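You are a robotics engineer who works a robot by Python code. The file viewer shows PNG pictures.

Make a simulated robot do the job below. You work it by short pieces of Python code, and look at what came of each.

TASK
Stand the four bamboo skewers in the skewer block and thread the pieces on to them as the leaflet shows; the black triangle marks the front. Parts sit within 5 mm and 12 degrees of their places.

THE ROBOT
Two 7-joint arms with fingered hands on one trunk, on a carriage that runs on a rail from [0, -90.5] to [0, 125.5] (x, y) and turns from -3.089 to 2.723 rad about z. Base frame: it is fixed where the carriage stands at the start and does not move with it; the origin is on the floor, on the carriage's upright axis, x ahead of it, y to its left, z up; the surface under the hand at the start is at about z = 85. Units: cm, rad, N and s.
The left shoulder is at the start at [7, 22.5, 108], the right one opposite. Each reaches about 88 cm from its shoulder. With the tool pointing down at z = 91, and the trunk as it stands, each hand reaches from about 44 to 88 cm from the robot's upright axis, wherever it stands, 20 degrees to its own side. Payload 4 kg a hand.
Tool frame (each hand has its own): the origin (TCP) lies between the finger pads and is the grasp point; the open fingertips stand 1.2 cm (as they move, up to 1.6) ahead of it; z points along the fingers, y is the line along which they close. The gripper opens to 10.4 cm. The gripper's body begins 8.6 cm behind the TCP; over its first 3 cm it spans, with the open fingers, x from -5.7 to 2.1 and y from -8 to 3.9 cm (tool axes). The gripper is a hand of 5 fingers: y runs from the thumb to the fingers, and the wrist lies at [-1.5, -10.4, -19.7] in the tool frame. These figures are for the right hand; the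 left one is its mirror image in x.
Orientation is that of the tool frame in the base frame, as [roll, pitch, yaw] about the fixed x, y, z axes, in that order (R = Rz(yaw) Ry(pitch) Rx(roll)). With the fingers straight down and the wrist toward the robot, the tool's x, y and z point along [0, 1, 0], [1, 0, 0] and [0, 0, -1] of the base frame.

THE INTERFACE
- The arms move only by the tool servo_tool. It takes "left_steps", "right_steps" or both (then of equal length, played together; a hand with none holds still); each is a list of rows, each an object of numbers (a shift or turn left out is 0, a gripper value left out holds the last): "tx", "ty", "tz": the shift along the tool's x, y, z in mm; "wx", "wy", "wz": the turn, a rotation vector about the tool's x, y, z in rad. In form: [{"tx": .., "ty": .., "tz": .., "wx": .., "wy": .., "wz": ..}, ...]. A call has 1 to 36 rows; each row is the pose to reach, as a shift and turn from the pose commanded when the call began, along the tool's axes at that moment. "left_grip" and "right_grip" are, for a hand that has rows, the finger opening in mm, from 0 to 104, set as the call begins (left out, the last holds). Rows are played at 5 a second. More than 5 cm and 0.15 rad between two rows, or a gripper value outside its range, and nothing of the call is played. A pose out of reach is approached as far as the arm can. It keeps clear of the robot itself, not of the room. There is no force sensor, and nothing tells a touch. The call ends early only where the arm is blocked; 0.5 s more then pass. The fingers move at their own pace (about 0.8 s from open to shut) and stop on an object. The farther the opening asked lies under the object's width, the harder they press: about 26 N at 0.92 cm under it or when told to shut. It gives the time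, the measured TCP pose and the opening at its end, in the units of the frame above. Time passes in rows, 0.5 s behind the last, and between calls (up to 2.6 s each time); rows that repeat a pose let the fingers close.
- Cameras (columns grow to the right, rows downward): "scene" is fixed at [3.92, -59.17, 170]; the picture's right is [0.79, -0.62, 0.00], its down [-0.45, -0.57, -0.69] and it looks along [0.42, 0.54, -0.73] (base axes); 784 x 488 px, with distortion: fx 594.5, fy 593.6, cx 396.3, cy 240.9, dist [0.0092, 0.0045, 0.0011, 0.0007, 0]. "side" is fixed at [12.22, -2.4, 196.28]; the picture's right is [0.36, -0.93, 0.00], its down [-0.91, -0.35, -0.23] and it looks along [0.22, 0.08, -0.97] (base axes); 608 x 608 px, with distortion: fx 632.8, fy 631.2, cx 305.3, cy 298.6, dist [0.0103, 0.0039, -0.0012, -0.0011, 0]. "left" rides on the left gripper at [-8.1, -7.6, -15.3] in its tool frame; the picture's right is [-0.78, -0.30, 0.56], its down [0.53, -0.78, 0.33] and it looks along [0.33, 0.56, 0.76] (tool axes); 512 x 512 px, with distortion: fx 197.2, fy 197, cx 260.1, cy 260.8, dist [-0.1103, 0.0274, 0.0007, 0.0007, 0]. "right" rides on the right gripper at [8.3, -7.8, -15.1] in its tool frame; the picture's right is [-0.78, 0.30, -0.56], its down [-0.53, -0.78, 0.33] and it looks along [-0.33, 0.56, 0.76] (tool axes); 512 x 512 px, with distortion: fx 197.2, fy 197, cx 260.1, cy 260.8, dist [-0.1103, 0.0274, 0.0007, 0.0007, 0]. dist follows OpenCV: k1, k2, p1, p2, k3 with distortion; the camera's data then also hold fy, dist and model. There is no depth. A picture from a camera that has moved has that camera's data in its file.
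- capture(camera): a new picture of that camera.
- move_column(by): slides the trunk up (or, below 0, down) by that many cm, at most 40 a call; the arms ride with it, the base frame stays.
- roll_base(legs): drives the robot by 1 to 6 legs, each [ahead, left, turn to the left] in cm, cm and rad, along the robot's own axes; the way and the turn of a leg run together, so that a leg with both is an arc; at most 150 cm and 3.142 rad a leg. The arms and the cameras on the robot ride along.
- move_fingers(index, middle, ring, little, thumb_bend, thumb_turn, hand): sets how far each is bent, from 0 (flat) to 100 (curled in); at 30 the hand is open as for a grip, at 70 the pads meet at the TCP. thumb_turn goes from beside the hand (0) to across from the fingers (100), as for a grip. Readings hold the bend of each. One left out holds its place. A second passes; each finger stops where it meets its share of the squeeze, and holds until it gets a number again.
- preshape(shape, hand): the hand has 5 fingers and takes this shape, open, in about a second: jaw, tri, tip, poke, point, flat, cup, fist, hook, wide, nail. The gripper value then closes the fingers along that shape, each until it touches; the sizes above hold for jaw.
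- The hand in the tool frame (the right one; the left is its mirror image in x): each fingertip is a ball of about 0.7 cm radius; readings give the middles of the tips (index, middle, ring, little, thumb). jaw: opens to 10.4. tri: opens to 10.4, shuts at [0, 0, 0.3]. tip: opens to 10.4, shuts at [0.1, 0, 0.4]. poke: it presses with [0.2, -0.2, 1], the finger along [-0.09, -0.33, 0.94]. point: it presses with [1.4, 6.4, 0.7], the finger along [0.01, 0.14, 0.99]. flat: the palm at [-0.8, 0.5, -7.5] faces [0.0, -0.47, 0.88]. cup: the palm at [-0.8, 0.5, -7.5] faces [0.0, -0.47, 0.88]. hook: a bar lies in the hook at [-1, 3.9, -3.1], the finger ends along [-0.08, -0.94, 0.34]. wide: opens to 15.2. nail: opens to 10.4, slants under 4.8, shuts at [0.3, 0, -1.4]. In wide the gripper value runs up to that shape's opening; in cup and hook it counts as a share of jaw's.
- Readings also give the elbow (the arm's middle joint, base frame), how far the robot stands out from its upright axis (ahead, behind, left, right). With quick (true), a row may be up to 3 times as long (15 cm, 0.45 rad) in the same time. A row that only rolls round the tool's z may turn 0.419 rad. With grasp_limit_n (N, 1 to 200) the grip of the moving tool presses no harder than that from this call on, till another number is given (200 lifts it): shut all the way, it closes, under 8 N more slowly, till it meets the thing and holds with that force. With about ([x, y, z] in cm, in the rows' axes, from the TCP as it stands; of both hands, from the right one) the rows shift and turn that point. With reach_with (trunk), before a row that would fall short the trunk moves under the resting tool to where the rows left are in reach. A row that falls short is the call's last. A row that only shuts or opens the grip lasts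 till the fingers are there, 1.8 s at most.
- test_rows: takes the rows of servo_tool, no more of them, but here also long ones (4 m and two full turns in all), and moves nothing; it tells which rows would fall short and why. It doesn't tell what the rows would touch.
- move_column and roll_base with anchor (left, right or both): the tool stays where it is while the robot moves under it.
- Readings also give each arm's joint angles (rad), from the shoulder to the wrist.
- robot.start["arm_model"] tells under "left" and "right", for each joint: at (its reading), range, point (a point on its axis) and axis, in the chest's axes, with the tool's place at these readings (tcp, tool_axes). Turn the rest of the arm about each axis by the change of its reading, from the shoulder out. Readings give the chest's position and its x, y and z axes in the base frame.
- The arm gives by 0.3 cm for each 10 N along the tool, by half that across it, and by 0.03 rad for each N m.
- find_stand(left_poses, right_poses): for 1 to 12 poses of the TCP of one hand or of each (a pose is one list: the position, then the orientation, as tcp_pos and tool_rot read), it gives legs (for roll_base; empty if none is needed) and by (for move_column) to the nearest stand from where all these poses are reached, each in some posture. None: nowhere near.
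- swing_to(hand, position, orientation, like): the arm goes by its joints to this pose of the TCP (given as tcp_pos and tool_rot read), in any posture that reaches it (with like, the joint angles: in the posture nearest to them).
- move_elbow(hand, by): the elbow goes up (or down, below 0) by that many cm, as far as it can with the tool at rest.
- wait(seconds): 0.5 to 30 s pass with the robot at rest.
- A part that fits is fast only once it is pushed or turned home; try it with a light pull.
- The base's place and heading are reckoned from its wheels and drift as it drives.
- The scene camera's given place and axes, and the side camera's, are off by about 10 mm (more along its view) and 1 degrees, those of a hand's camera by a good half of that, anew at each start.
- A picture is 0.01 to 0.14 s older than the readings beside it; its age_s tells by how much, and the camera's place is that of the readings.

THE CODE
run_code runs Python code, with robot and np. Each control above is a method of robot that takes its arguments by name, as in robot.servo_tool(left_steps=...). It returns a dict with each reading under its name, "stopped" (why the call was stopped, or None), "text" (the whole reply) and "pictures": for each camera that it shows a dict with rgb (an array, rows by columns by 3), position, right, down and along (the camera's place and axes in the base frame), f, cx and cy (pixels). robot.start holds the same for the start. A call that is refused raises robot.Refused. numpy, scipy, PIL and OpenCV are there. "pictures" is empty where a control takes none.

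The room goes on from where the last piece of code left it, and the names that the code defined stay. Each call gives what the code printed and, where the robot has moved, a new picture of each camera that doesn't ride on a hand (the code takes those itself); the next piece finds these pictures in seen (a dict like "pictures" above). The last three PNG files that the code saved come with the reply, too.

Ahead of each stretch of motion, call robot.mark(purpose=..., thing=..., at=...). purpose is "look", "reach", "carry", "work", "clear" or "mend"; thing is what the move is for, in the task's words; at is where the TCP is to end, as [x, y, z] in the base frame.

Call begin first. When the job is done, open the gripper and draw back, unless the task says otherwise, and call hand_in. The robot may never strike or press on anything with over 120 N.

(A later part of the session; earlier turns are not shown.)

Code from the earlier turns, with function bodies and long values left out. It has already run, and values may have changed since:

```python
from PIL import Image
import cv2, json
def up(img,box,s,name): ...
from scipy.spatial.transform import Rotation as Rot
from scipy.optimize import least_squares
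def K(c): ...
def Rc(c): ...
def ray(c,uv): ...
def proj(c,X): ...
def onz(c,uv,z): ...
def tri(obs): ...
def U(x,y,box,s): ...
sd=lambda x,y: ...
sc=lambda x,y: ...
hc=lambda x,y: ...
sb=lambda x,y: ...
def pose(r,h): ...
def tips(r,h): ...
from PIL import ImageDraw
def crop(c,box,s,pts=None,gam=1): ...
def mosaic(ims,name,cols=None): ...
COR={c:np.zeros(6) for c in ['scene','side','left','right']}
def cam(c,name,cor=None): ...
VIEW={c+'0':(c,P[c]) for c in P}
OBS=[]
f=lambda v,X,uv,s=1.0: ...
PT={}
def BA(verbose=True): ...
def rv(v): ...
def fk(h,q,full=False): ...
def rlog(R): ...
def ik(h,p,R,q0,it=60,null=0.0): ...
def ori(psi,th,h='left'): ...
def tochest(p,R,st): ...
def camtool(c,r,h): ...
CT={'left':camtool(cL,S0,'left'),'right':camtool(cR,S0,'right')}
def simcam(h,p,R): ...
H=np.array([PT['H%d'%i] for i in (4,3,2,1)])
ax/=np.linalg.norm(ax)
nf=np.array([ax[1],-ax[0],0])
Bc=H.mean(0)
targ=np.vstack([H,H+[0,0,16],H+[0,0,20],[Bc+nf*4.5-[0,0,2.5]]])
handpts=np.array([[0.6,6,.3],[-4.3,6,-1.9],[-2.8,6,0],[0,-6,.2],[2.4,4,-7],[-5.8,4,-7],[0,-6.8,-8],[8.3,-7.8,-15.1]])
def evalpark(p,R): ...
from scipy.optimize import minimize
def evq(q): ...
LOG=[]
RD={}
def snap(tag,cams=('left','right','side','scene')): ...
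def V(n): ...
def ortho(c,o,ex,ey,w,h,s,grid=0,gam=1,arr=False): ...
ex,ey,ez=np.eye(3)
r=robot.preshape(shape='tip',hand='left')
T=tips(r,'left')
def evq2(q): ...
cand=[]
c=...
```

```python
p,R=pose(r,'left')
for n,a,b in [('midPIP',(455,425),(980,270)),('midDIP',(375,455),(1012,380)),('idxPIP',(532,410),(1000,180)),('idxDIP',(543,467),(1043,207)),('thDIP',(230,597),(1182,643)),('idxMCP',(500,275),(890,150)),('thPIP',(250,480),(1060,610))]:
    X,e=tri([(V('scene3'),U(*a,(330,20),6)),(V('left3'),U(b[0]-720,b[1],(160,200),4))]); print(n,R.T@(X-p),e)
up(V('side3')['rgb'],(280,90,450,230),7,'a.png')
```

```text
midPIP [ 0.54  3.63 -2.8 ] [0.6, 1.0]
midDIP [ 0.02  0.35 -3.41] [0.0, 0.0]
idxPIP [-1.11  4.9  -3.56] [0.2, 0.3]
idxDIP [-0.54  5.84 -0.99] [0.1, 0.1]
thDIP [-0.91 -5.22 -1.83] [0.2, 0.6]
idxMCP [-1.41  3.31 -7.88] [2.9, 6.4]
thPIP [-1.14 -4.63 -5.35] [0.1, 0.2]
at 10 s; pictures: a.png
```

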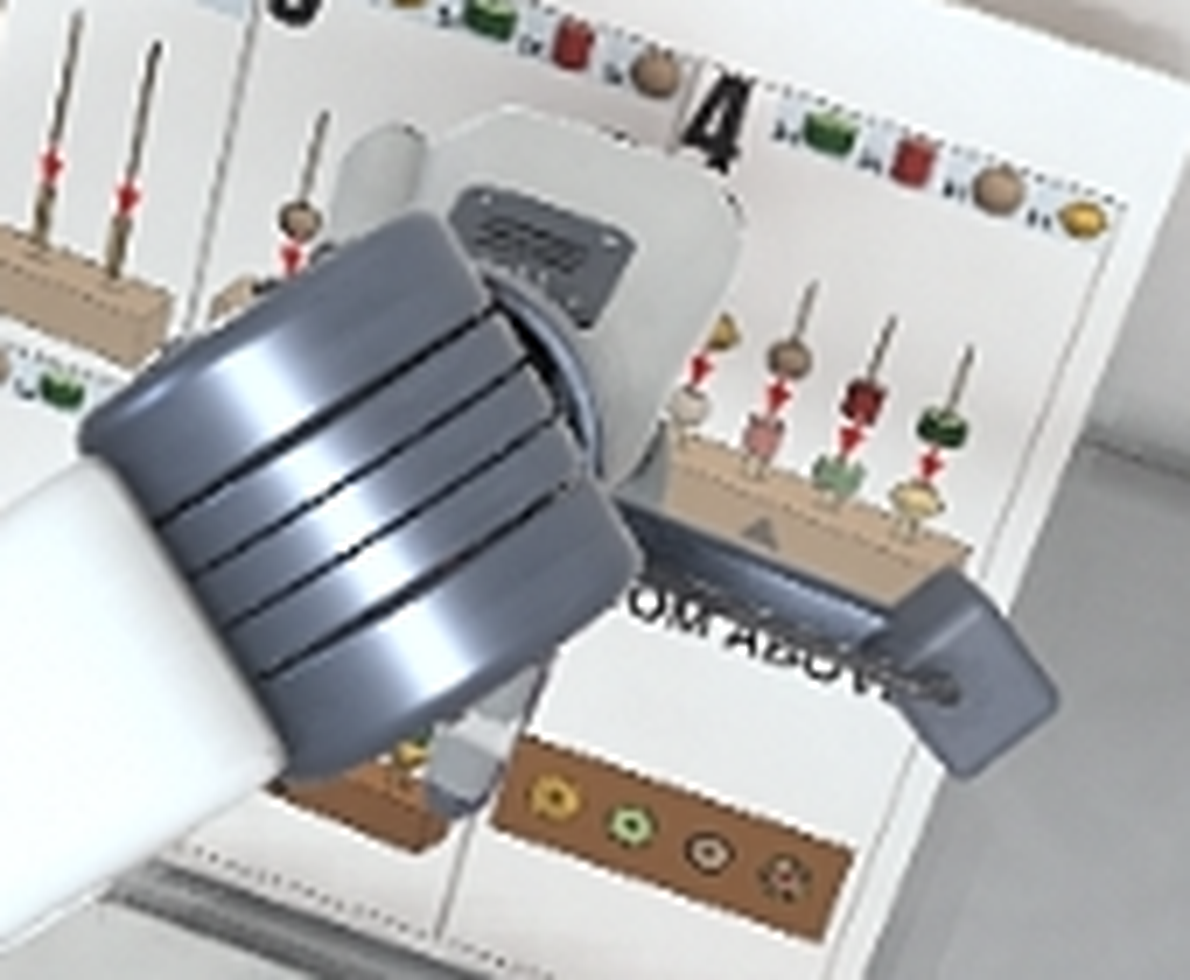

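```python
from scipy.spatial.transform import Slerp
from scipy.interpolate import CubicSpline, PchipInterpolator
R0=ori(-90,0)
CMD={'left':[np.array([53.68,5.16,112.28]),R0.copy()],'right':[np.array([57.58,-35.33,111.26]),R0.copy()]}
def path(h,wps,v=3.6,w=0.12,n=None,rad=3.0):
    """poses from CMD through waypoints (corners rounded), smooth start and stop"""
    ps=[CMD[h][0]]+[np.array(a[0],float) for a in wps]; Rs=[CMD[h][1]]+[a[1] for a in wps]
    vs=[a[2] if len(a)>2 else v for a in wps]
    d=[max(np.linalg.norm(ps[i+1]-ps[i])/vs[i],np.linalg.norm(rlog(Rs[i+1]@Rs[i].T))/w,1e-3) for i in range(len(wps))]
    t=np.concatenate([[0],np.cumsum(d)]); sl=Slerp(t,Rot.from_matrix(Rs)); ps=np.array(ps)
    W=min(1.5,t[-1]); Tt=t[-1]+W           # box filter of W rows gives ramps and rounded corners
    n=n or max(2,int(np.ceil(Tt))); out=[]
    for k in range(1,n+1):
        tt=np.clip(k*Tt/n-np.linspace(0,W,15),0,t[-1])
        out.append((np.array([np.interp(tt,t,ps[:,j]).mean() for j in range(3)]),sl(tt).mean().as_matrix()))
    return out
def rows(h,poses):
    p0,R0_=CMD[h]; out=[]
    for p,R in poses:
        t=R0_.T@(p-p0)*10; w=rlog(R0_.T@R)
        out.append(dict(zip(['tx','ty','tz','wx','wy','wz'],[round(float(x),4) for x in t]+[round(float(x),6) for x in w])))
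    return out
ERR=[]
def play(left=None,right=None,test=False,quiet=False,**kw):
    a={}
    if left is not None: a['left_steps']=rows('left',left)
    if right is not None: a['right_steps']=rows('right',right)
    if test: return robot.test_rows(**a)['text']
    r=robot.servo_tool(**a,**kw); LOG.append(r)
    for h,ps in (('left',left),('right',right)):
        if ps is None: continue
        CMD[h]=[ps[-1][0].copy(),ps[-1][1].copy()]
        p,R=pose(r,h); e=p-CMD[h][0]; er=rlog(R@CMD[h][1].T); ERR.append((h,e,er))
        if not quiet: print('t',r['time_s'],h,'n',len(ps),'at',p,'err',e,'mrad',(er*1e3).round(0),'open',r[h+'_opening'],'q',np.array(r[h+'_joint angles']))
    if r['stopped']: print('STOPPED',r['stopped'],r['text'])
    return r
PIN=np.array([-0.1,0,0.4])
def at(pt,R,pin=None): return np.array(pt,float)-R@(PIN if pin is None else pin)
Rpick=ori(-89.3,-42)
Rpark=Rot.from_euler('xyz',[-1.84,.52,.25]).as_matrix(); ppark=np.array([42.5,-46.5,100.5])
pr=path('right',[(ppark,Rpark)]); pl=path('left',[(at([48.3,6.5,91],Rpick),Rpick)],n=len(pr))
print(len(pr)); print(play(pl,pr,test=True))
for p,R in pr:
    W=p+handpts@R.T; print(p.round(1),W[:,2].min().round(1),W[:,0].max().round(1),(p+R@[-1.5,-10.4,-19.7]).round(0))
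print(proj(simcam('right',ppark,Rpark),targ).round(0).tolist())
for t in '123': print(VIEW['left'+t][1]['position'],VIEW['right'+t][1]['position'])
```

```text
19
every row is in reach
left fingertips at the last pose, as now bent (base frame): [[54.1, 6.6, 91.3], [48.0, 3.9, 95.6], [47.6, 4.5, 97.2], [47.4, 4.9, 98.4], [42.3, 6.4, 91.3]]
right fingertips at the last pose, as now bent (base frame): [[40.6, -48.3, 95.3], [39.1, -48.6, 96.0], [37.8, -49.3, 97.0], [37.3, -51.3, 98.3], [44.8, -44.1, 105.4]]
[ 57.3 -35.5 111.1] 110.6 63.3 [ 47. -37. 131.]
[ 56.5 -36.1 110.5] 109.6 62.5 [ 48. -37. 131.]
[ 55.6 -36.8 109.9] 108.5 61.5 [ 49. -38. 131.]
[ 54.8 -37.4 109.3] 107.4 60.9 [ 50. -39. 131.]
[ 53.9 -38.  108.7] 106.3 60.5 [ 50. -40. 131.]
[ 53.1 -38.7 108. ] 105.2 60.0 [ 51. -41. 130.]
[ 52.2 -39.3 107.4] 104.2 59.4 [ 52. -42. 130.]
[ 51.3 -40.  106.8] 103.1 58.6 [ 53. -43. 129.]
[ 50.5 -40.6 106.2] 102.1 58.7 [ 53. -44. 128.]
[ 49.6 -41.2 105.6] 101.2 59.5 [ 54. -46. 127.]
[ 48.7 -41.9 105. ] 100.2 60.1 [ 54. -47. 126.]
[ 47.9 -42.5 104.3] 99.4 60.5 [ 54. -49. 125.]
[ 47.  -43.2 103.7] 98.5 60.7 [ 55. -51. 123.]
[ 46.2 -43.8 103.1] 97.8 60.7 [ 55. -53. 122.]
[ 45.3 -44.4 102.5] 97.0 60.5 [ 54. -55. 120.]
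[ 44.4 -45.1 101.9] 96.4 60.0 [ 54. -56. 118.]
[ 43.6 -45.7 101.3] 95.8 59.3 [ 54. -58. 117.]
[ 42.8 -46.3 100.7] 95.3 58.5 [ 53. -60. 115.]
[ 42.5 -46.5 100.5] 95.1 58.1 [ 53. -61. 114.]
[[211.0, 269.0], [173.0, 273.0], [132.0, 278.0], [89.0, 282.0], [230.0, 373.0], [182.0, 385.0], [129.0, 398.0], [67.0, 414.0], [237.0, 407.0], [186.0, 422.0], [129.0, 440.0], [52.0, 470.0], [146.0, 245.0]]
[ 45.9   -2.71 127.69] [ 49.79 -26.86 126.48]
[ 45.79  -2.94 127.49] [ 49.81 -27.24 126.32]
[ 45.88  -2.97 127.74] [ 49.77 -27.24 126.34]
at 12 s; pictures: scene, side
```

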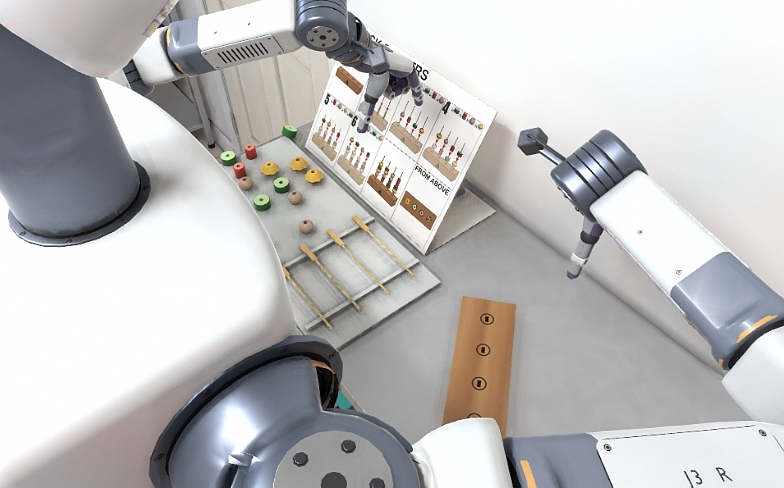

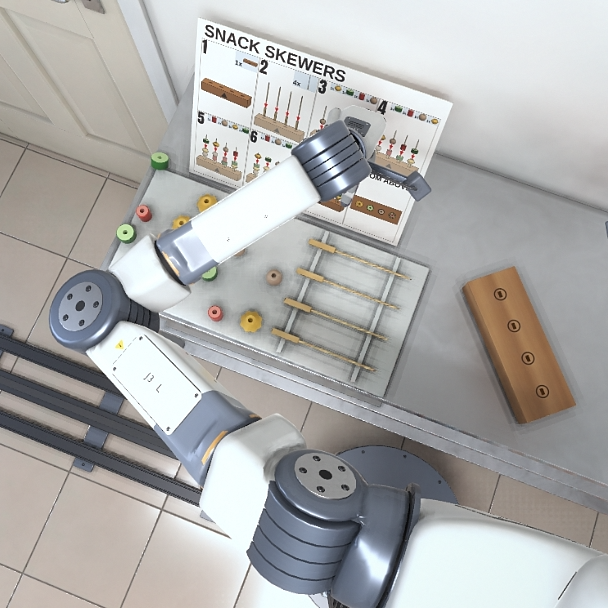

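```python
robot.mark(purpose='reach',thing='bamboo skewer',at=list(pl[-1][0].round(1)))
r=play(pl,pr,left_grip=26,right_grip=20)
print(r['left_fingertips'],r['right_fingertips'],r['chest position'])
snap('4')
crop(V('left4'),(0,0,512,512),2,proj(V('left4'),tips(r,'left')[[0,4]])).save('a.png');crop(V('right4'),(0,0,512,512),2,proj(V('right4'),H)).save('b.png')
```

```text
t 16.7 left n 19 at [48.29  6.34 91.47] err [-0.01  0.03  0.11] mrad [ 1.  3. -3.] open 2.51 q [ 0.44  0.79 -1.09  1.85 -0.17 -1.55  0.8 ]
t 16.7 right n 19 at [ 42.51 -46.51 100.5 ] err [ 0.01 -0.01  0.  ] mrad [-2. -4. -2.] open 1.98 q [ 0.94  0.91 -1.31  1.45 -1.15  1.57 -1.21]
[[0.0, 2.1, 0.42], [0.91, -0.42, -4.67], [2.5, -0.75, -5.57], [3.61, -0.76, -6.18], [0.04, -2.15, 0.3]] [[0.62, 1.67, 0.37], [-1.14, 1.7, 0.33], [-2.64, 1.85, -0.1], [-4.25, 1.96, -1.31], [-0.06, -1.68, 0.3]] [0.04, -26.83, 136.87]
at 17 s; pictures: scene, side, a.png, b.png
```

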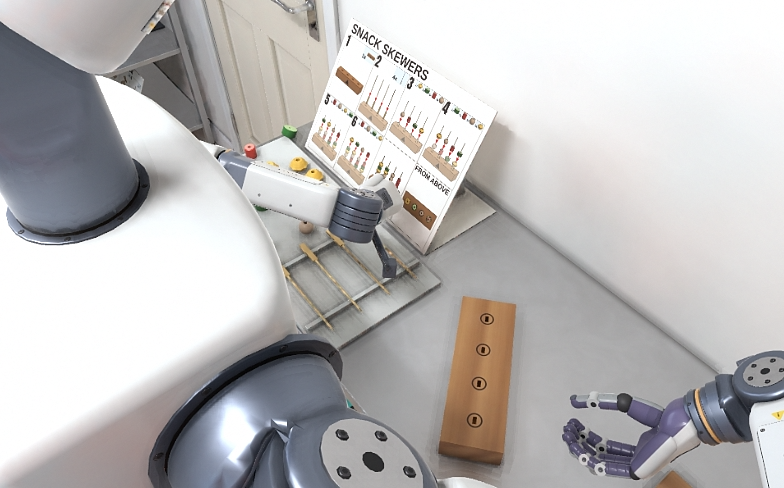

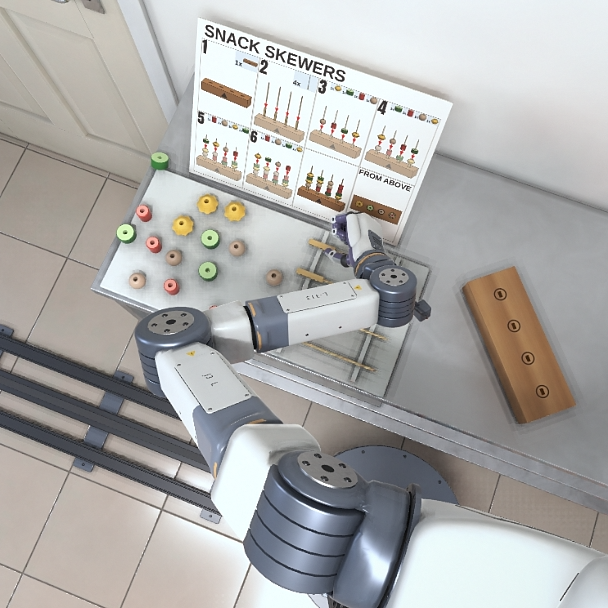

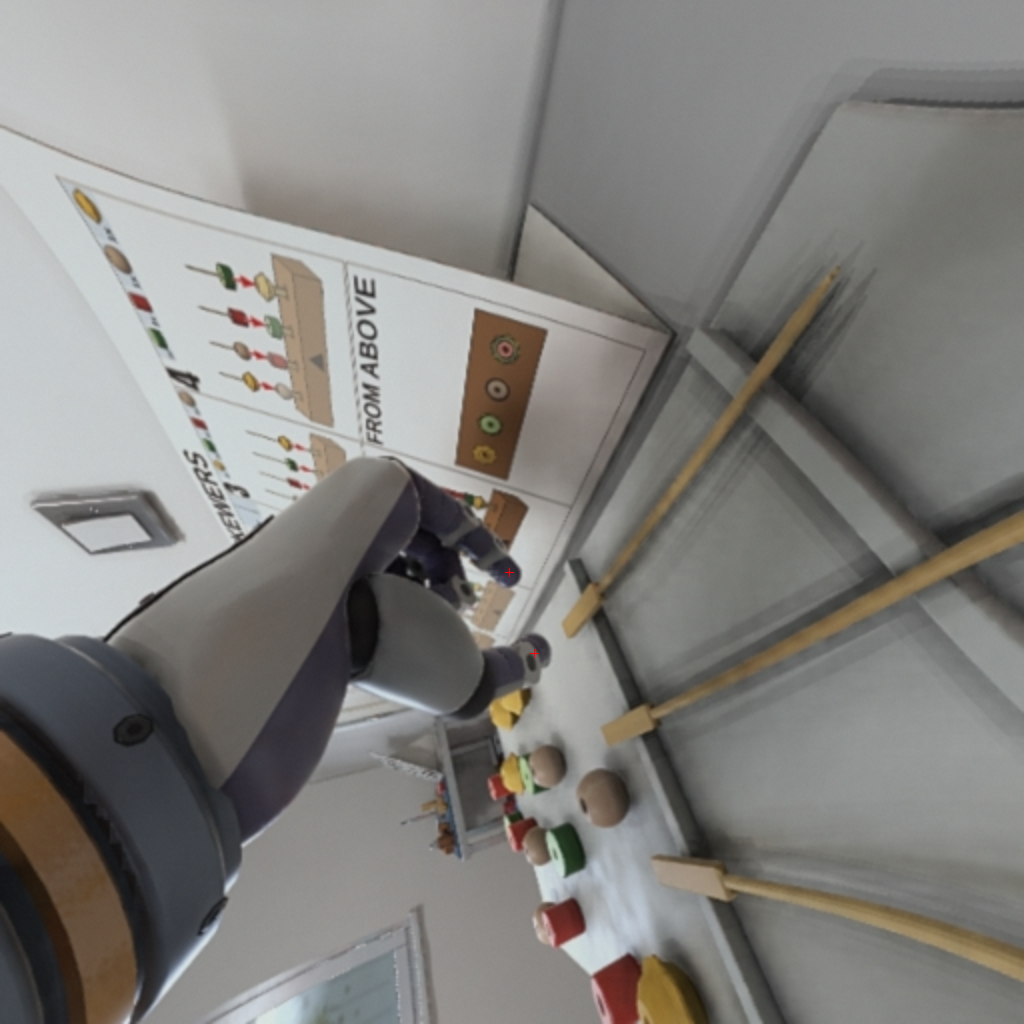

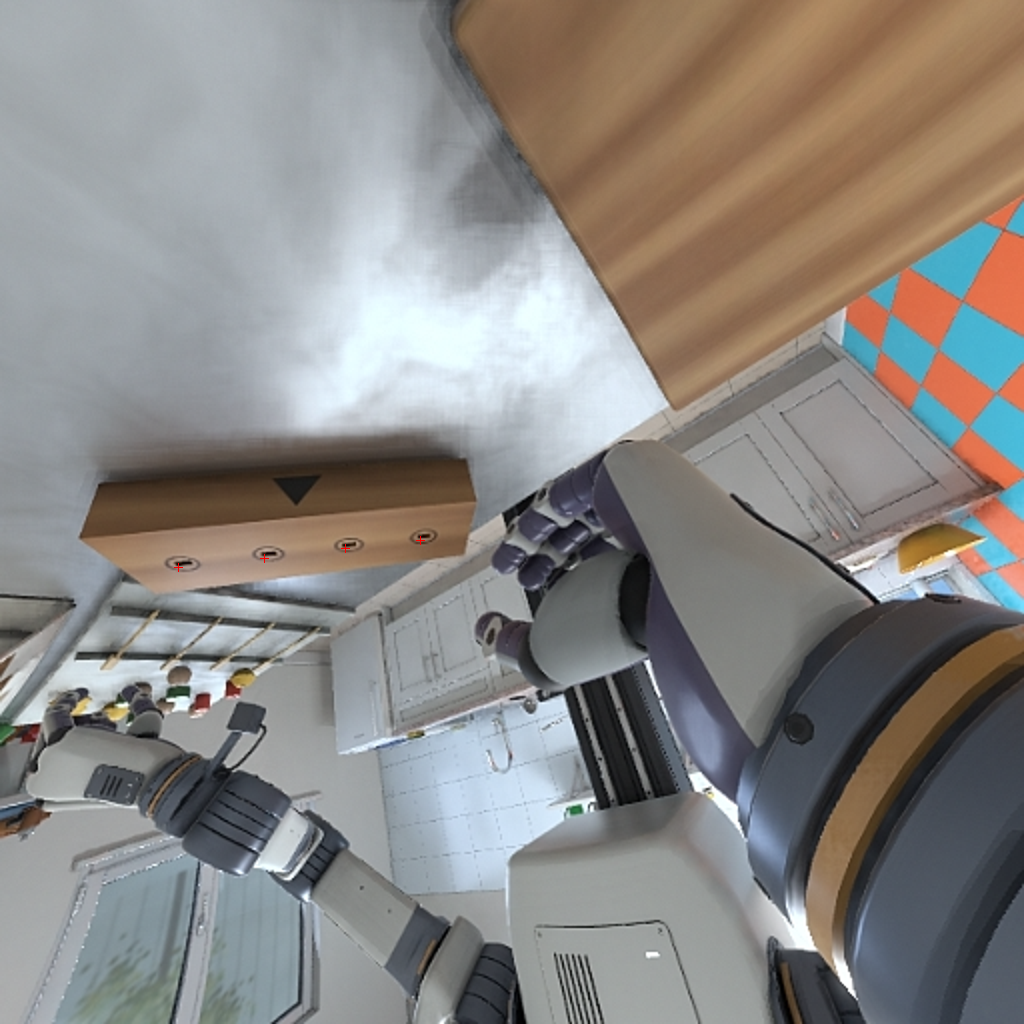

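```python
def gray(im): return cv2.cvtColor(im,cv2.COLOR_RGB2GRAY).astype(np.float32)
def subpix(M):
    _,mx,_,(x,y)=cv2.minMaxLoc(M)
    if not(0<x<M.shape[1]-1 and 0<y<M.shape[0]-1): return None
    dx=.5*(M[y,x-1]-M[y,x+1])/(M[y,x-1]-2*M[y,x]+M[y,x+1]); dy=.5*(M[y-1,x]-M[y+1,x])/(M[y-1,x]-2*M[y,x]+M[y+1,x])
    return x+dx-(M.shape[1]-1)/2,y+dy-(M.shape[0]-1)/2,mx
def inview(c,X,m=6):
    q=(np.array(X)-c['position'])@Rc(c).T
    if q[2]<=0.45*np.linalg.norm(q): return False
    uv=proj(c,X)[0]; return m<uv[0]<c['rgb'].shape[1]-m and m<uv[1]<c['rgb'].shape[0]-m
def ring(c,h,srch=.6):
    if not inview(c,h,10): return None
    s=30; im,A,B=ortho(c,h,ax,-nf,2.8+2*srch,2.8+2*srch,s,arr=True); g=np.log(im[...,0].astype(np.float32)+8)
    a=(np.arange(84)+.5)/s-1.4; rr=np.hypot(*np.meshgrid(a,a)); T=-np.exp(-((rr-1.05)/.1)**2/2).astype(np.float32)
    M=cv2.matchTemplate(g,T,cv2.TM_CCOEFF_NORMED,mask=((rr>.72)&(rr<1.38)).astype(np.float32)); o=subpix(np.nan_to_num(M))
    if o is None: return None
    X=h+ax*o[0]/s+nf*o[1]/s; return proj(c,X)[0],o[2],X
def hole(c,h,srch=.7):
    if not inview(c,h,8): return None
    s=30; im,A,B=ortho(c,h,ex,ey,1.6+2*srch,1.6+2*srch,s,arr=True); g=im.max(2).astype(np.float32)
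    a=(np.arange(48)+.5)/s-.8; rr=np.hypot(*np.meshgrid(a,a)); T=(1/(1+np.exp(-(rr-.33)/.06))).astype(np.float32)
    M=cv2.matchTemplate(g,T,cv2.TM_CCOEFF_NORMED,mask=(rr<.7).astype(np.float32)); o=subpix(np.nan_to_num(M))
    if o is None: return None
    X=h+ex*o[0]/s-ey*o[1]/s; return proj(c,X)[0],o[2],X
la=(PT['L1']-PT['L2']);la/=np.linalg.norm(la); lb=PT['L3']-PT['L1']; lb-=la*(lb@la); lb/=np.linalg.norm(lb)
OBS=[o for o in OBS if not(isinstance(o[1],str) and o[1][0] in 'GRYBHTNE')]
views=['side0','scene0','left0','right0','left1','right1','left2','right2','side2','scene4','left4','right4']
for v in views:
    c=V(v)
    for i in range(1,5):
        o=ring(c,PT['H%d'%i])
        if o and o[1]>.75: OBS.append((v,'H%d'%i,o[0],.15))
        if v in('left4','right4') or v[0]=='r': continue
        for k in 'GRYB':
            if k+str(i)=='G1': continue
            o=hole(c,PT[k+str(i)])
            if o and o[1]>.8: OBS.append((v,k+str(i),o[0],.35))
ref=V('side0'); L0=PT['L2']
G=gray(ortho(ref,L0+la*21+lb*15,la,lb,42,30,10,arr=True)[0])
cs=cv2.goodFeaturesToTrack(cv2.GaussianBlur(G,(0,0),1.5),60,.05,25,blockSize=15)[:,0]
for j,(x,y) in enumerate(cs):
    if min(x,420-x,y,300-y)<18: continue
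    X=L0+la*(x+.5)/10+lb*(30-(y+.5)/10); Tm=cv2.GaussianBlur(gray(ortho(ref,X,la,lb,3,3,15,arr=True)[0]),(0,0),1.5); found=[]
    for v in ['scene4','left0','right0','left1','left2','left4']:
        c=V(v)
        if not inview(c,X,15): continue
        o=subpix(cv2.matchTemplate(cv2.GaussianBlur(gray(ortho(c,X,la,lb,4.6,4.6,15,arr=True)[0]),(0,0),1.5),Tm,cv2.TM_CCOEFF_NORMED))
        if o and o[2]>.92: found.append((v,'F%d'%j,proj(c,X+la*o[0]/15-lb*o[1]/15)[0],.3))
    if len(found)>=2: OBS+=found+[('side0','F%d'%j,proj(ref,X)[0],.3)]; PT['F%d'%j]=X
from collections import Counter; print(Counter(o[0] for o in OBS))
T4=tips(RD['4'],'left');TR4=tips(RD['4'],'right')
mosaic([crop(V('left4'),(230,260,310,350),8,proj(V('left4'),T4[[0,4]]),.7),crop(V('right4'),(220,250,300,340),8,proj(V('right4'),TR4),.7),crop(V('scene4'),(550,385,630,465),8,proj(V('scene4'),TR4),.7),crop(V('side4'),(310,205,390,285),8,proj(V('side4'),T4[[0,4]]),.7)],'a.png',2)
crop(V('left4'),(270,260,400,470),7).save('b.png')
```

```text
Counter({'side0': 69, 'left0': 58, 'scene4': 47, 'right0': 37, 'left1': 33, 'left2': 33, 'scene0': 26, 'left4': 14, 'side2': 11, 'right1': 4, 'right2': 4, 'right4': 1})
at 17 s; pictures: a.png, b.png
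```

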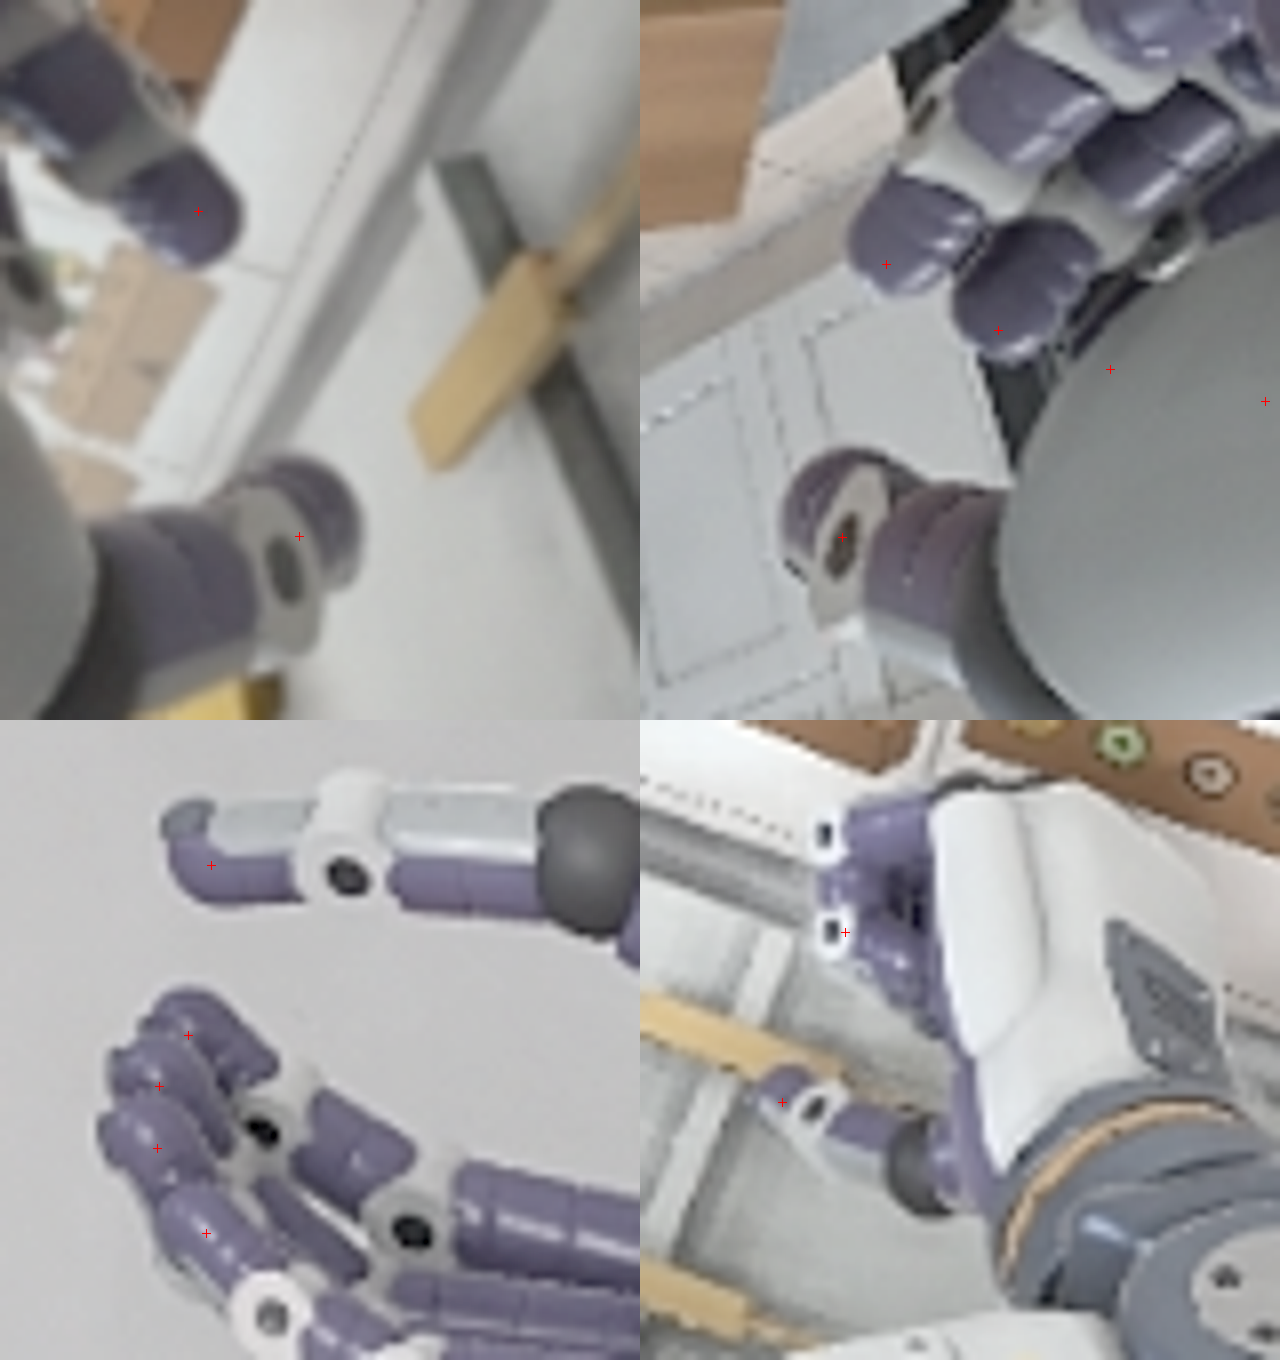

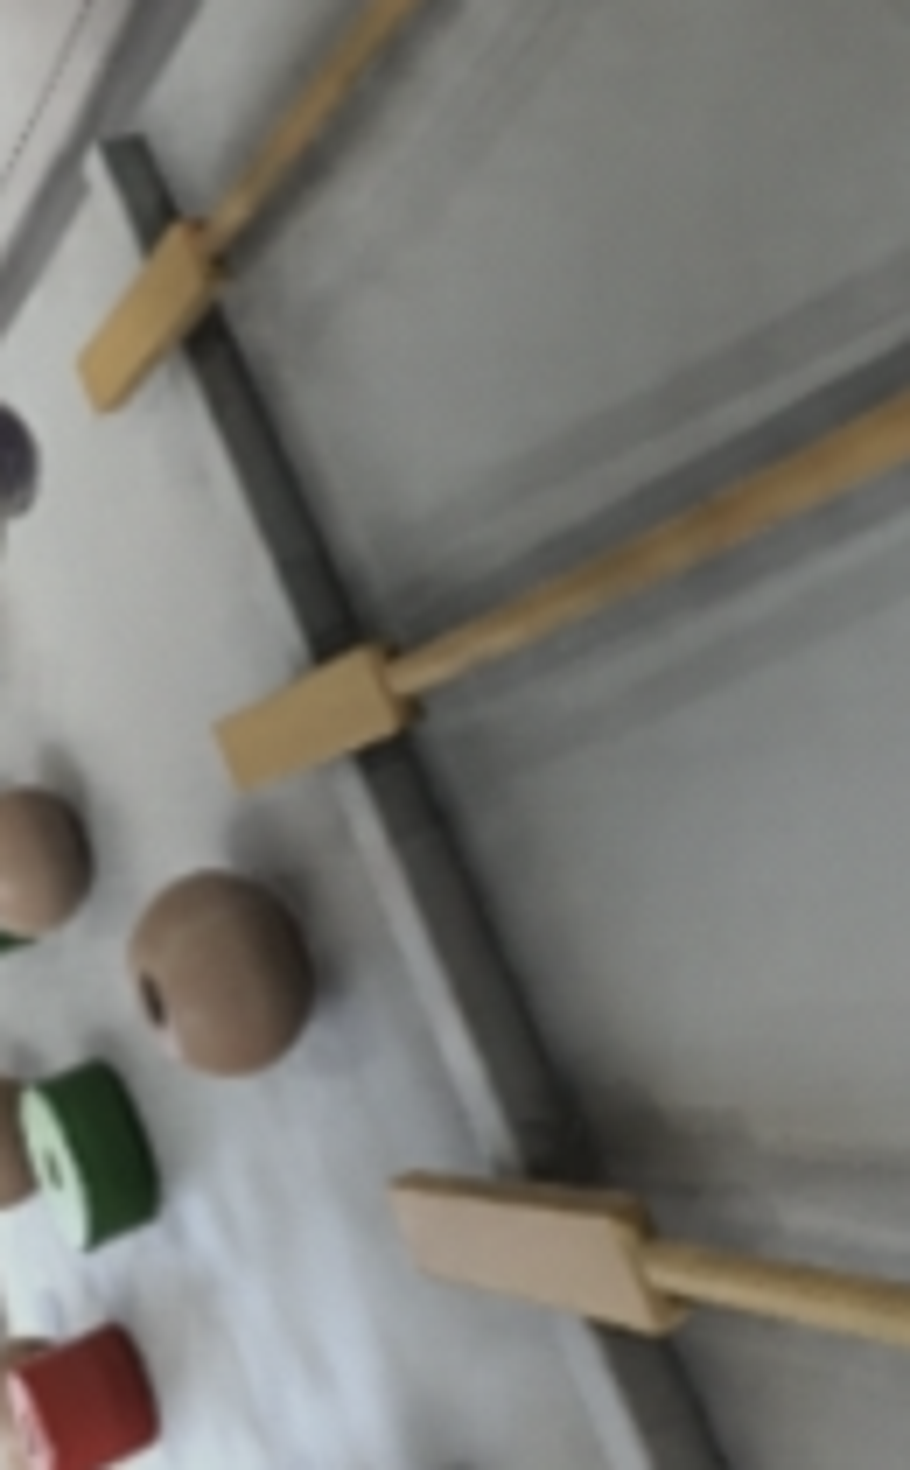

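```python
A4=lambda x,y:np.array(U(x,y,(270,260),7)); A2=lambda x,y:np.array(U(x,y,(300,290),6))
for i,cs in enumerate([[(183,222),(208,275),(78,365),(101,411)],[(368,647),(402,727),(214,724),(244,791)],[(606,1216),(657,1333),(390,1188),(411,1272)]]):
    for j,a in enumerate(cs): OBS.append(('left4','K%d%d'%(i+1,j),A4(*a),.5))
for i,cs in enumerate([[(247,377),(258,408),(100,438),(112,469)],[(345,588),(358,624),(183,641),(196,679)],[(462,832),(479,878),(279,878),(294,921)]]):
    for j,a in enumerate(cs): OBS.append(('left2','K%d%d'%(i+1,j),A2(*a),.5))
OBS+=[('left4','T1',np.array(hc(838,268)),.7),('left2','T1',A2(750,177),.7),('left2','M1',A2(742,25),.7),('left4','M1',np.array(hc(846,101)),.8),('left2','L1',A2(473,83),.6),('left4','L1',np.array(hc(673,333)),.7),('right4','M1',np.array(hc(125,580)),1.)]
for i in range(1,5):
    o=ring(V('right4'),PT['H%d'%i],1.2); print(o)
    if o and not any(b[0]=='right4' and isinstance(b[1],str) and b[1]=='H%d'%i for b in OBS): OBS.append(('right4','H%d'%i,o[0],.2))
f('left4',T4[0],U(192,216,(230,260),8),1.);f('left4',T4[4],U(298,522,(230,260),8),1.)
f('right4',TR4[0],U(905-640,240,(220,250),8),1.);f('right4',TR4[1],U(1008-640,306,(220,250),8),1.);f('right4',TR4[4],U(845-640,515,(220,250),8),1.)
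f('scene4',TR4[4],U(210,862-720,(550,385),8),.8);f('scene4',TR4[0],U(190,1030-720,(550,385),8),.8);f('side4',T4[4],U(788-640,1097-720,(310,205),8),.8)
DEV={}
def camv(c,cor,dev):
    d=cam(c,None,cor)
    if dev is not None:
        d['position']=d['position']+dev[:3]; R=np.array([d['right'],d['down'],d['along']])@rv(dev[3:]).T; d['right'],d['down'],d['along']=R
    return d
def V(n): return camv(VIEW[n][1],COR[VIEW[n][0]],DEV.get(n))
def BA(verbose=True,thr=1.3):
    cnt=Counter(o[1] for o in OBS if isinstance(o[1],str)); ob=[o for o in OBS if not isinstance(o[1],str) or cnt[o[1]]>1]
    names=sorted({o[1] for o in ob if isinstance(o[1],str)})
    for n in names:
        if n not in PT: PT[n]=tri([(V(v),uv) for v,k,uv,s in ob if isinstance(k,str) and k==n])[0]
    cn=list(COR); idx={n:i for i,n in enumerate(names)}; byv={}
    for i,o in enumerate(ob): byv.setdefault(o[0],[]).append(i)
    hv=[v for v in byv if v[0] in 'lr']; n0=24+6*len(hv)
    x=np.concatenate([COR[c] for c in cn]+[DEV.get(v,np.zeros(6)) for v in hv]+[PT[n] for n in names])
    pri=np.concatenate([[1,1,1.5,.017,.017,.017]]*2+[[.6,.6,.8,.01,.01,.01]]*2+[[.15,.25,.09,.0015,.0015,.003] if v in('left0','right0') else [.09,.09,.09,.0015,.0015,.0015] for v in hv])
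    for it in range(8):
        Hh=np.zeros((len(x),len(x))); g=np.zeros(len(x)); E=np.zeros((len(ob),2))
        for v,ii in byv.items():
            n,c=VIEW[v]; ci=list(range(6*cn.index(n),6*cn.index(n)+6))+(list(range(24+6*hv.index(v),30+6*hv.index(v))) if v in hv else [])
            pi=[n0+3*idx[ob[i][1]] if isinstance(ob[i][1],str) else -1 for i in ii]
            X=np.array([x[k:k+3] if k>=0 else ob[i][1] for i,k in zip(ii,pi)])
            F=lambda y,X:proj(camv(c,y[:6],y[6:] if len(y)>6 else None),X)
            y=x[ci]; u0=F(y,X); e=u0-np.array([ob[i][2] for i in ii]); E[ii]=e
            Jc=np.stack([(F(y+1e-5*d,X)-u0)/1e-5 for d in np.eye(len(y))],2); Jp=np.stack([(F(y,X+1e-5*d)-u0)/1e-5 for d in np.eye(3)],2)
            for a,(i,k) in enumerate(zip(ii,pi)):
                sg=ob[i][3]; w=1/sg**2/(1+(e[a]@e[a])/(2.5*sg)**2*(it>1))
                cols=ci+([k,k+1,k+2] if k>=0 else []); J=np.hstack([Jc[a],Jp[a]]) if k>=0 else Jc[a]
                Hh[np.ix_(cols,cols)]+=w*J.T@J; g[cols]+=w*J.T@e[a]
        Hh[range(n0),range(n0)]+=1/pri**2; g[:n0]+=x[:n0]/pri**2; Hh[range(n0,len(x)),range(n0,len(x))]+=1/3.**2
        x=x-np.linalg.solve(Hh,g)
    sdv=np.sqrt(np.diag(np.linalg.inv(Hh)))
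    for i,c in enumerate(cn): COR[c]=x[6*i:6*i+6]
    for i,v in enumerate(hv): DEV[v]=x[24+6*i:30+6*i]
    for n in names: PT[n]=x[n0+3*idx[n]:n0+3+3*idx[n]]
    if verbose:
        for i,c in enumerate(cn): print(c,COR[c][:3],np.degrees(COR[c][3:]),'sd',sdv[6*i:6*i+3],np.degrees(sdv[6*i+3:6*i+6]))
        for v in hv[-10:]: print(v,DEV[v][:3],(DEV[v][3:]*1e3).round(1))
        print('rms',np.sqrt((E**2).mean()))
        for o,ee in zip(ob,E):
            if np.linalg.norm(ee)>thr: print('  ',o[0],o[1],ee)
BA()
for k in sorted(PT):
    if k[0] not in 'FNE': print(k,PT[k])
```

```text
(array([ 90.91, 281.47]), 0.7509734630584717, array([ 50.19, -25.08,  89.75]))
(array([133.78, 276.59]), 0.7302281260490417, array([ 45.7 , -28.95,  89.8 ]))
(array([174.07, 272.19]), 0.7297054529190063, array([ 41.12, -32.63,  89.76]))
(array([211.3 , 267.85]), 0.6920931339263916, array([ 36.72, -36.5 ,  89.83]))
scene [ 0.17 -0.02 -0.66] [ 0.88 -0.03 -0.61] sd [0.2  0.23 0.12] [0.12 0.11 0.09]
side [-0.19 -0.61 -1.22] [-0.38  0.02  0.01] sd [0.24 0.26 0.11] [0.14 0.12 0.06]
left [ 0.17 -0.6   0.41] [-0.38  0.01  0.05] sd [0.07 0.08 0.07] [0.13 0.11 0.09]
right [0.95 0.06 0.08] [-0.29  0.3  -0.05] sd [0.08 0.08 0.09] [0.13 0.13 0.1 ]
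right0 [0.16 0.02 0.03] [-0.  -0.7 -0.3]
left0 [-0.06  0.03  0.03] [ 0.5  0.2 -1.1]
left1 [-0.04  0.04 -0.1 ] [-0.7  0.7  0.6]
right1 [ 0.   -0.01 -0.06] [ 0.1 -0.3  0.5]
left2 [ 0.12 -0.01  0.03] [ 0.2 -1.3 -0.2]
right2 [0.01 0.03 0.02] [ 0.2 -0.  -0. ]
right4 [ 0.   -0.01  0.08] [ 0.8  0.5 -0.4]
left4 [-0.04 -0.05  0.  ] [-0.1  0.4 -0. ]
rms 0.2394235663665504
   scene0 M1 [0.41 1.35]
   right0 M1 [0.04 1.6 ]
   left0 [ 47.85  31.97 112.28] [-1.29 -2.47]
   right0 [ 63.49 -11.38 111.44] [1.03 1.4 ]
   right0 [ 51.67  -8.58 111.22] [ 1.78 -1.46]
   left4 [46.14  6.55 91.28] [-0.64  1.48]
   right4 [ 43.02 -45.62 101.87] [ 1.01 -0.89]
B1 [29.99 37.17 88.6 ]
B2 [36.34 32.77 88.6 ]
B3 [42.13 22.71 88.59]
B4 [39.46 14.38 88.49]
C1 [ 50.25 -18.32  89.67]
G1 [53.69 43.09 87.42]
G2 [37.56 42.84 87.95]
G3 [42.09 28.01 87.88]
G4 [36.25 25.98 87.88]
H1 [ 50.14 -24.29  89.78]
H2 [ 45.54 -28.14  89.78]
H3 [ 40.93 -32.    89.78]
H4 [ 36.33 -35.85  89.78]
K10 [48.57  5.71 87.51]
K11 [47.73  5.8  87.45]
K12 [48.66 10.79 87.49]
K13 [47.77 10.82 87.39]
K20 [42.61  5.78 87.55]
K21 [41.67  5.91 87.49]
K22 [42.71 10.84 87.5 ]
K23 [41.71 10.96 87.38]
K30 [36.71  5.77 87.7 ]
K31 [35.7   5.92 87.62]
K32 [36.63 10.94 87.48]
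K33 [35.72 10.97 87.61]
L1 [53.77 -4.5  85.35]
L2 [53.6  37.43 85.68]
L3 [ 68.75  -4.46 111.51]
M1 [ 51.62 -11.55  85.71]
R1 [42.24 41.3  88.92]
R2 [37.27 37.06 88.91]
R3 [31.1  30.83 88.91]
R4 [29.44 21.59 88.85]
T1 [47.92 -9.03 87.25]
T2 [42.11 -8.94 87.12]
T3 [36.09 -8.85 87.1 ]
T4 [30.13 -8.74 87.2 ]
Y1 [48.22 31.13 88.7 ]
Y2 [48.63 25.81 88.68]
Y3 [42.67 33.72 88.67]
Y4 [30.32 15.18 88.63]
at 17 s; pictures: none, as the robot has not moved
```

```python
from scipy.ndimage import map_coordinates
def samp(img,uv): return np.stack([map_coordinates(img[...,k].astype(float),[uv[:,1],uv[:,0]],order=1,mode='nearest') for k in range(3)],1)
def shaft_pts(c,a,d,ss,rad=.2,srch=5):
    out=[]; img=c['rgb']
    for s in ss:
        X=a+d*s
        if not inview(c,X,4): continue
        u=proj(c,X)[0]; t=proj(c,X+d*.2)[0]-u; t/=np.linalg.norm(t); n=np.array([-t[1],t[0]])
        e=np.cross(d,X-c['position']); e/=np.linalg.norm(e); w=abs((proj(c,X+e*rad)[0]-u)@n)
        o=np.arange(-(w+srch+3),w+srch+3,.1)
        pr=sum(samp(img,u+t*k+o[:,None]*n) for k in(-1,0,1))/3
        y=(pr[:,0]-pr[:,2])/(pr[:,0]+pr[:,2]+20)
        k=int(max(w,.8)*10); g=int(22); sc_=np.full(len(o),-9.)
        for i in range(k+g,len(o)-k-g): sc_[i]=y[i-k//2:i+k//2+1].mean()-max(y[i-k-g],y[i+k+g])
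        i=sc_.argmax()
        if sc_[i]<.07: continue
        ed=[]
        for sg in(-1,1):
            seg=y[i::sg][:k+g+1]; pk=seg[:k].max(); th=(pk+seg[-1])/2; j=seg[:k].argmax()
            while j<len(seg)-1 and seg[j]>th: j+=1
            ed.append(o[i]+sg*.1*(j-(th-seg[j])/(seg[j-1]-seg[j]-1e-9)))
        if abs((ed[1]-ed[0])/2-w)>max(1.,.4*w): continue
        out.append((u+n*np.mean(ed),s,(ed[1]-ed[0])/2/w*rad))
    return out
def perp(d):
    a=np.cross(d,[0,0,1] if abs(d[2])<.8 else ax); a/=np.linalg.norm(a); return a,np.cross(d,a)
def fitline(views,a,d,ss,pri=(1,.1),it=2,verbose=True,srch=5):
    a=np.array(a,float); d=np.array(d,float); d/=np.linalg.norm(d); a0,d0=a.copy(),d.copy(); e1,e2=perp(d0)
    for k in range(it):
        pts=[(c,shaft_pts(c,a,d,ss,srch=srch if k==0 else 2)) for c in views]
        rays=[(c['position'],np.array([ray(c,p[0])[1] for p in ps]),c['f']) for c,ps in pts if ps]
        def L(x):
            dd=d0+x[2]*e1+x[3]*e2; return a0+x[0]*e1+x[1]*e2,dd/np.linalg.norm(dd)
        def res(x):
            aa,dd=L(x); o=[]
            for cp,rs,ff in rays:
                n=np.cross(aa-cp,dd); n/=np.linalg.norm(n); o.append(rs@n*ff/.25)
            return np.concatenate(o+[x[:2]/pri[0],x[2:]/pri[1]])
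        s=least_squares(res,np.zeros(4),loss='cauchy'); a,d=L(s.x)
    if verbose: print('line',a,np.round(d,4).tolist(),'n',[len(p) for c,p in pts],'mad px %.2f'%(np.median(np.abs(s.fun[:-4]))*.25),'r',[round(np.median([q[2] for q in p]),3) for c,p in pts if p])
    return a,d,pts
def skewer_edges(N,d,wv,th=.5):
    t=np.cross(d,wv); E=[]
    C=lambda s,i,j:N+d*s+wv*.5*i+t*th/2*j
    for i in(-1,1):
        for j in(-1,1): E.append((C(0,i,j),C(-5,i,j)))
        for s in(0,-5): E+=[(C(s,i,-1),C(s,i,1)),(C(s,-1,i),C(s,1,i))]
    E.append((N,N+d*15)); return E
def over(c,ctr,half,s,edges=(),pts=None,gam=1,flip=False):
    u,v=proj(c,ctr)[0].round().astype(int); hx,hy=(half,half) if np.isscalar(half) else half
    im=crop(c,(u-hx,v-hy,u+hx,v+hy),s,pts,gam); d=ImageDraw.Draw(im)
    for e in edges:
        X=np.linspace(e[0],e[1],12) if len(e)==2 else np.array(e)
        q=(proj(c,X)-[u-hx,v-hy]+.5)*s-.5; d.line([tuple(p) for p in q],fill=(0,255,255))
    return im.rotate(180) if flip else im
SK={}
for i,x in zip((1,2,3,4),(48.15,42.15,36.2,30.2)):
    a,d,pts=fitline([V(n) for n in['left4','left2','left1','side0','scene0','right0']],[x,5.85,87.25],[-.012,-1,0],np.arange(1,13.6,.4)); SK[i]=(a,d)
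mosaic([over(V('left4'),SK[i][0]-SK[i][1]*2,24,12,skewer_edges(SK[i][0],SK[i][1],np.cross(ez,SK[i][1]))) for i in(1,2,3)]+[over(V('left2'),SK[4][0]-SK[4][1]*2,24,12,skewer_edges(SK[4][0],SK[4][1],np.cross(ez,SK[4][1])))],'a.png',2)
```

```text
line [48.2   5.85 87.24] [-0.013, -0.9999, -0.0053] n [32, 32, 32, 32, 31, 32] mad px 0.06 r [np.float64(0.208), np.float64(0.291), np.float64(0.28), np.float64(0.308), np.float64(0.289), np.float64(0.233)]
line [42.18  5.85 87.34] [-0.0132, -0.9999, -0.0055] n [31, 32, 32, 32, 32, 32] mad px 0.07 r [np.float64(0.197), np.float64(0.243), np.float64(0.229), np.float64(0.294), np.float64(0.275), np.float64(0.199)]
line [36.18  5.85 87.37] [-0.0125, -0.9999, -0.008] n [17, 32, 32, 32, 31, 28] mad px 0.08 r [np.float64(0.189), np.float64(0.247), np.float64(0.197), np.float64(0.31), np.float64(0.287), np.float64(0.185)]
line [30.17  5.85 87.43] [-0.0127, -0.9999, -0.0089] n [0, 23, 23, 32, 31, 0] mad px 0.05 r [np.float64(0.192), np.float64(0.186), np.float64(0.303), np.float64(0.283)]
at 17 s; pictures: a.png
```

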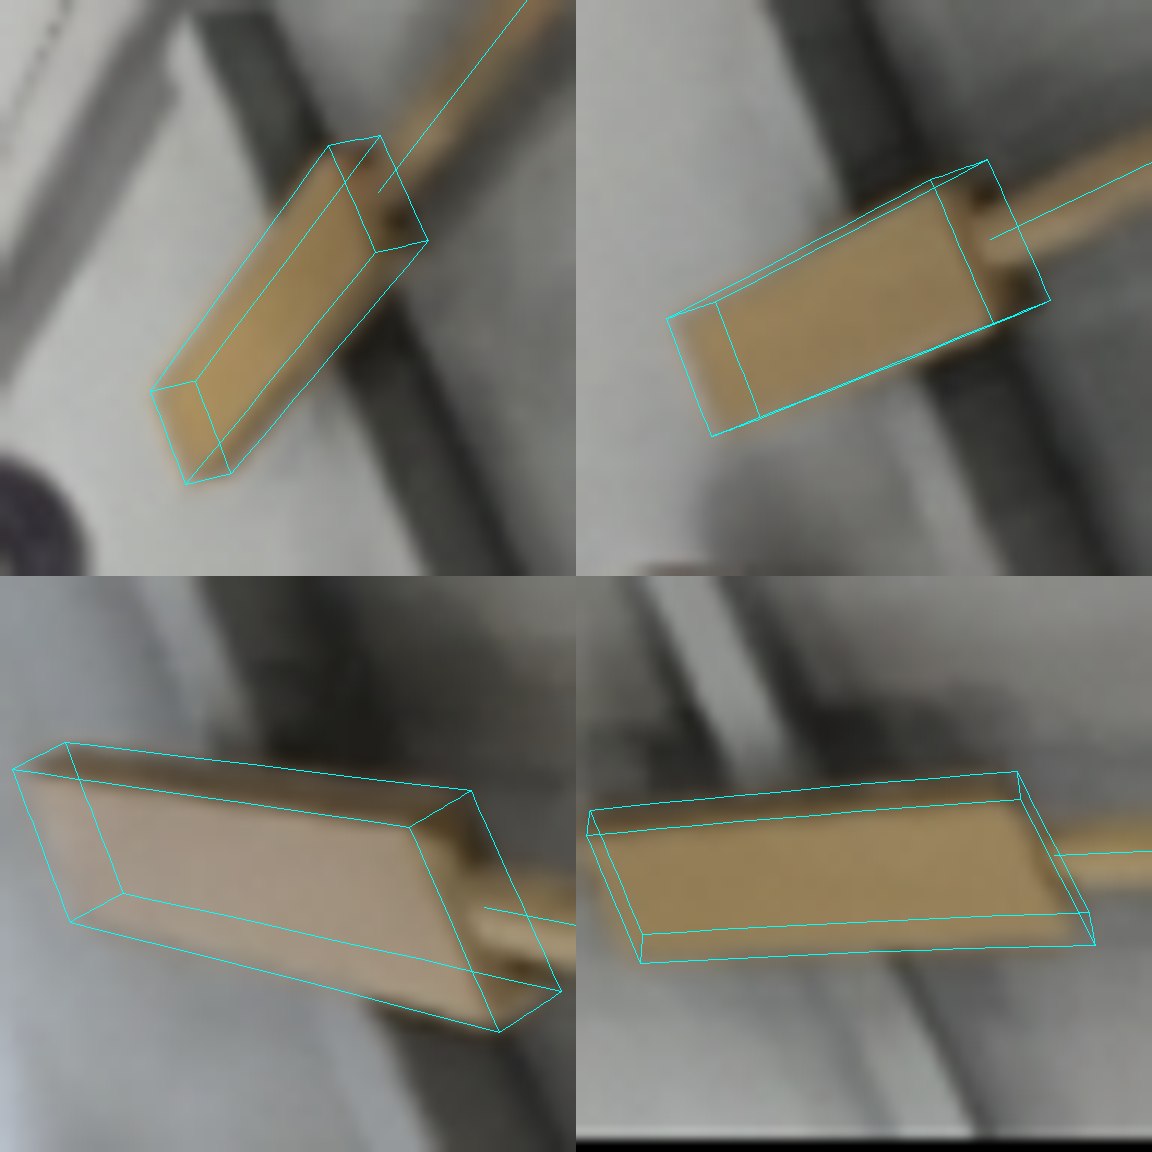

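```python
PIN=np.array([-0.03,0,0.37])
Rpick=ori(-90.75,-42)
g=np.array([48.2,6.62,87.3])
robot.mark(purpose='reach',thing='bamboo skewer',at=list(at(g,Rpick).round(1)))
r=play(path('left',[(at(g,Rpick),Rpick)],v=1.5))
snap('5')
T=tips(r,'left')[[0,4]];print(T)
a,d,_=fitline([V('left5')],*SK[1],np.arange(1,13.6,.4),pri=(.1,.002))
E=skewer_edges(SK[1][0],SK[1][1],np.cross(ez,SK[1][1]))
mosaic([over(V('left5'),g,45,8,E,proj(V('left5'),T),.7),over(V('right5'),g,30,12,E,proj(V('right5'),T),.7,True)],'a.png')
```

```text
t 18.0 left n 5 at [48.25  6.51 87.63] err [0.05 0.12 0.03] mrad [2. 4. 2.] open 2.51 q [ 0.42  0.76 -1.13  1.74 -0.22 -1.46  0.85]
[[50.35  6.77 87.31]
 [46.1   6.76 87.44]]
line [48.16  5.85 87.19] [-0.0128, -0.9999, -0.005] n [31] mad px 0.06 r [np.float64(0.179)]
at 18 s; pictures: scene, side, a.png
```

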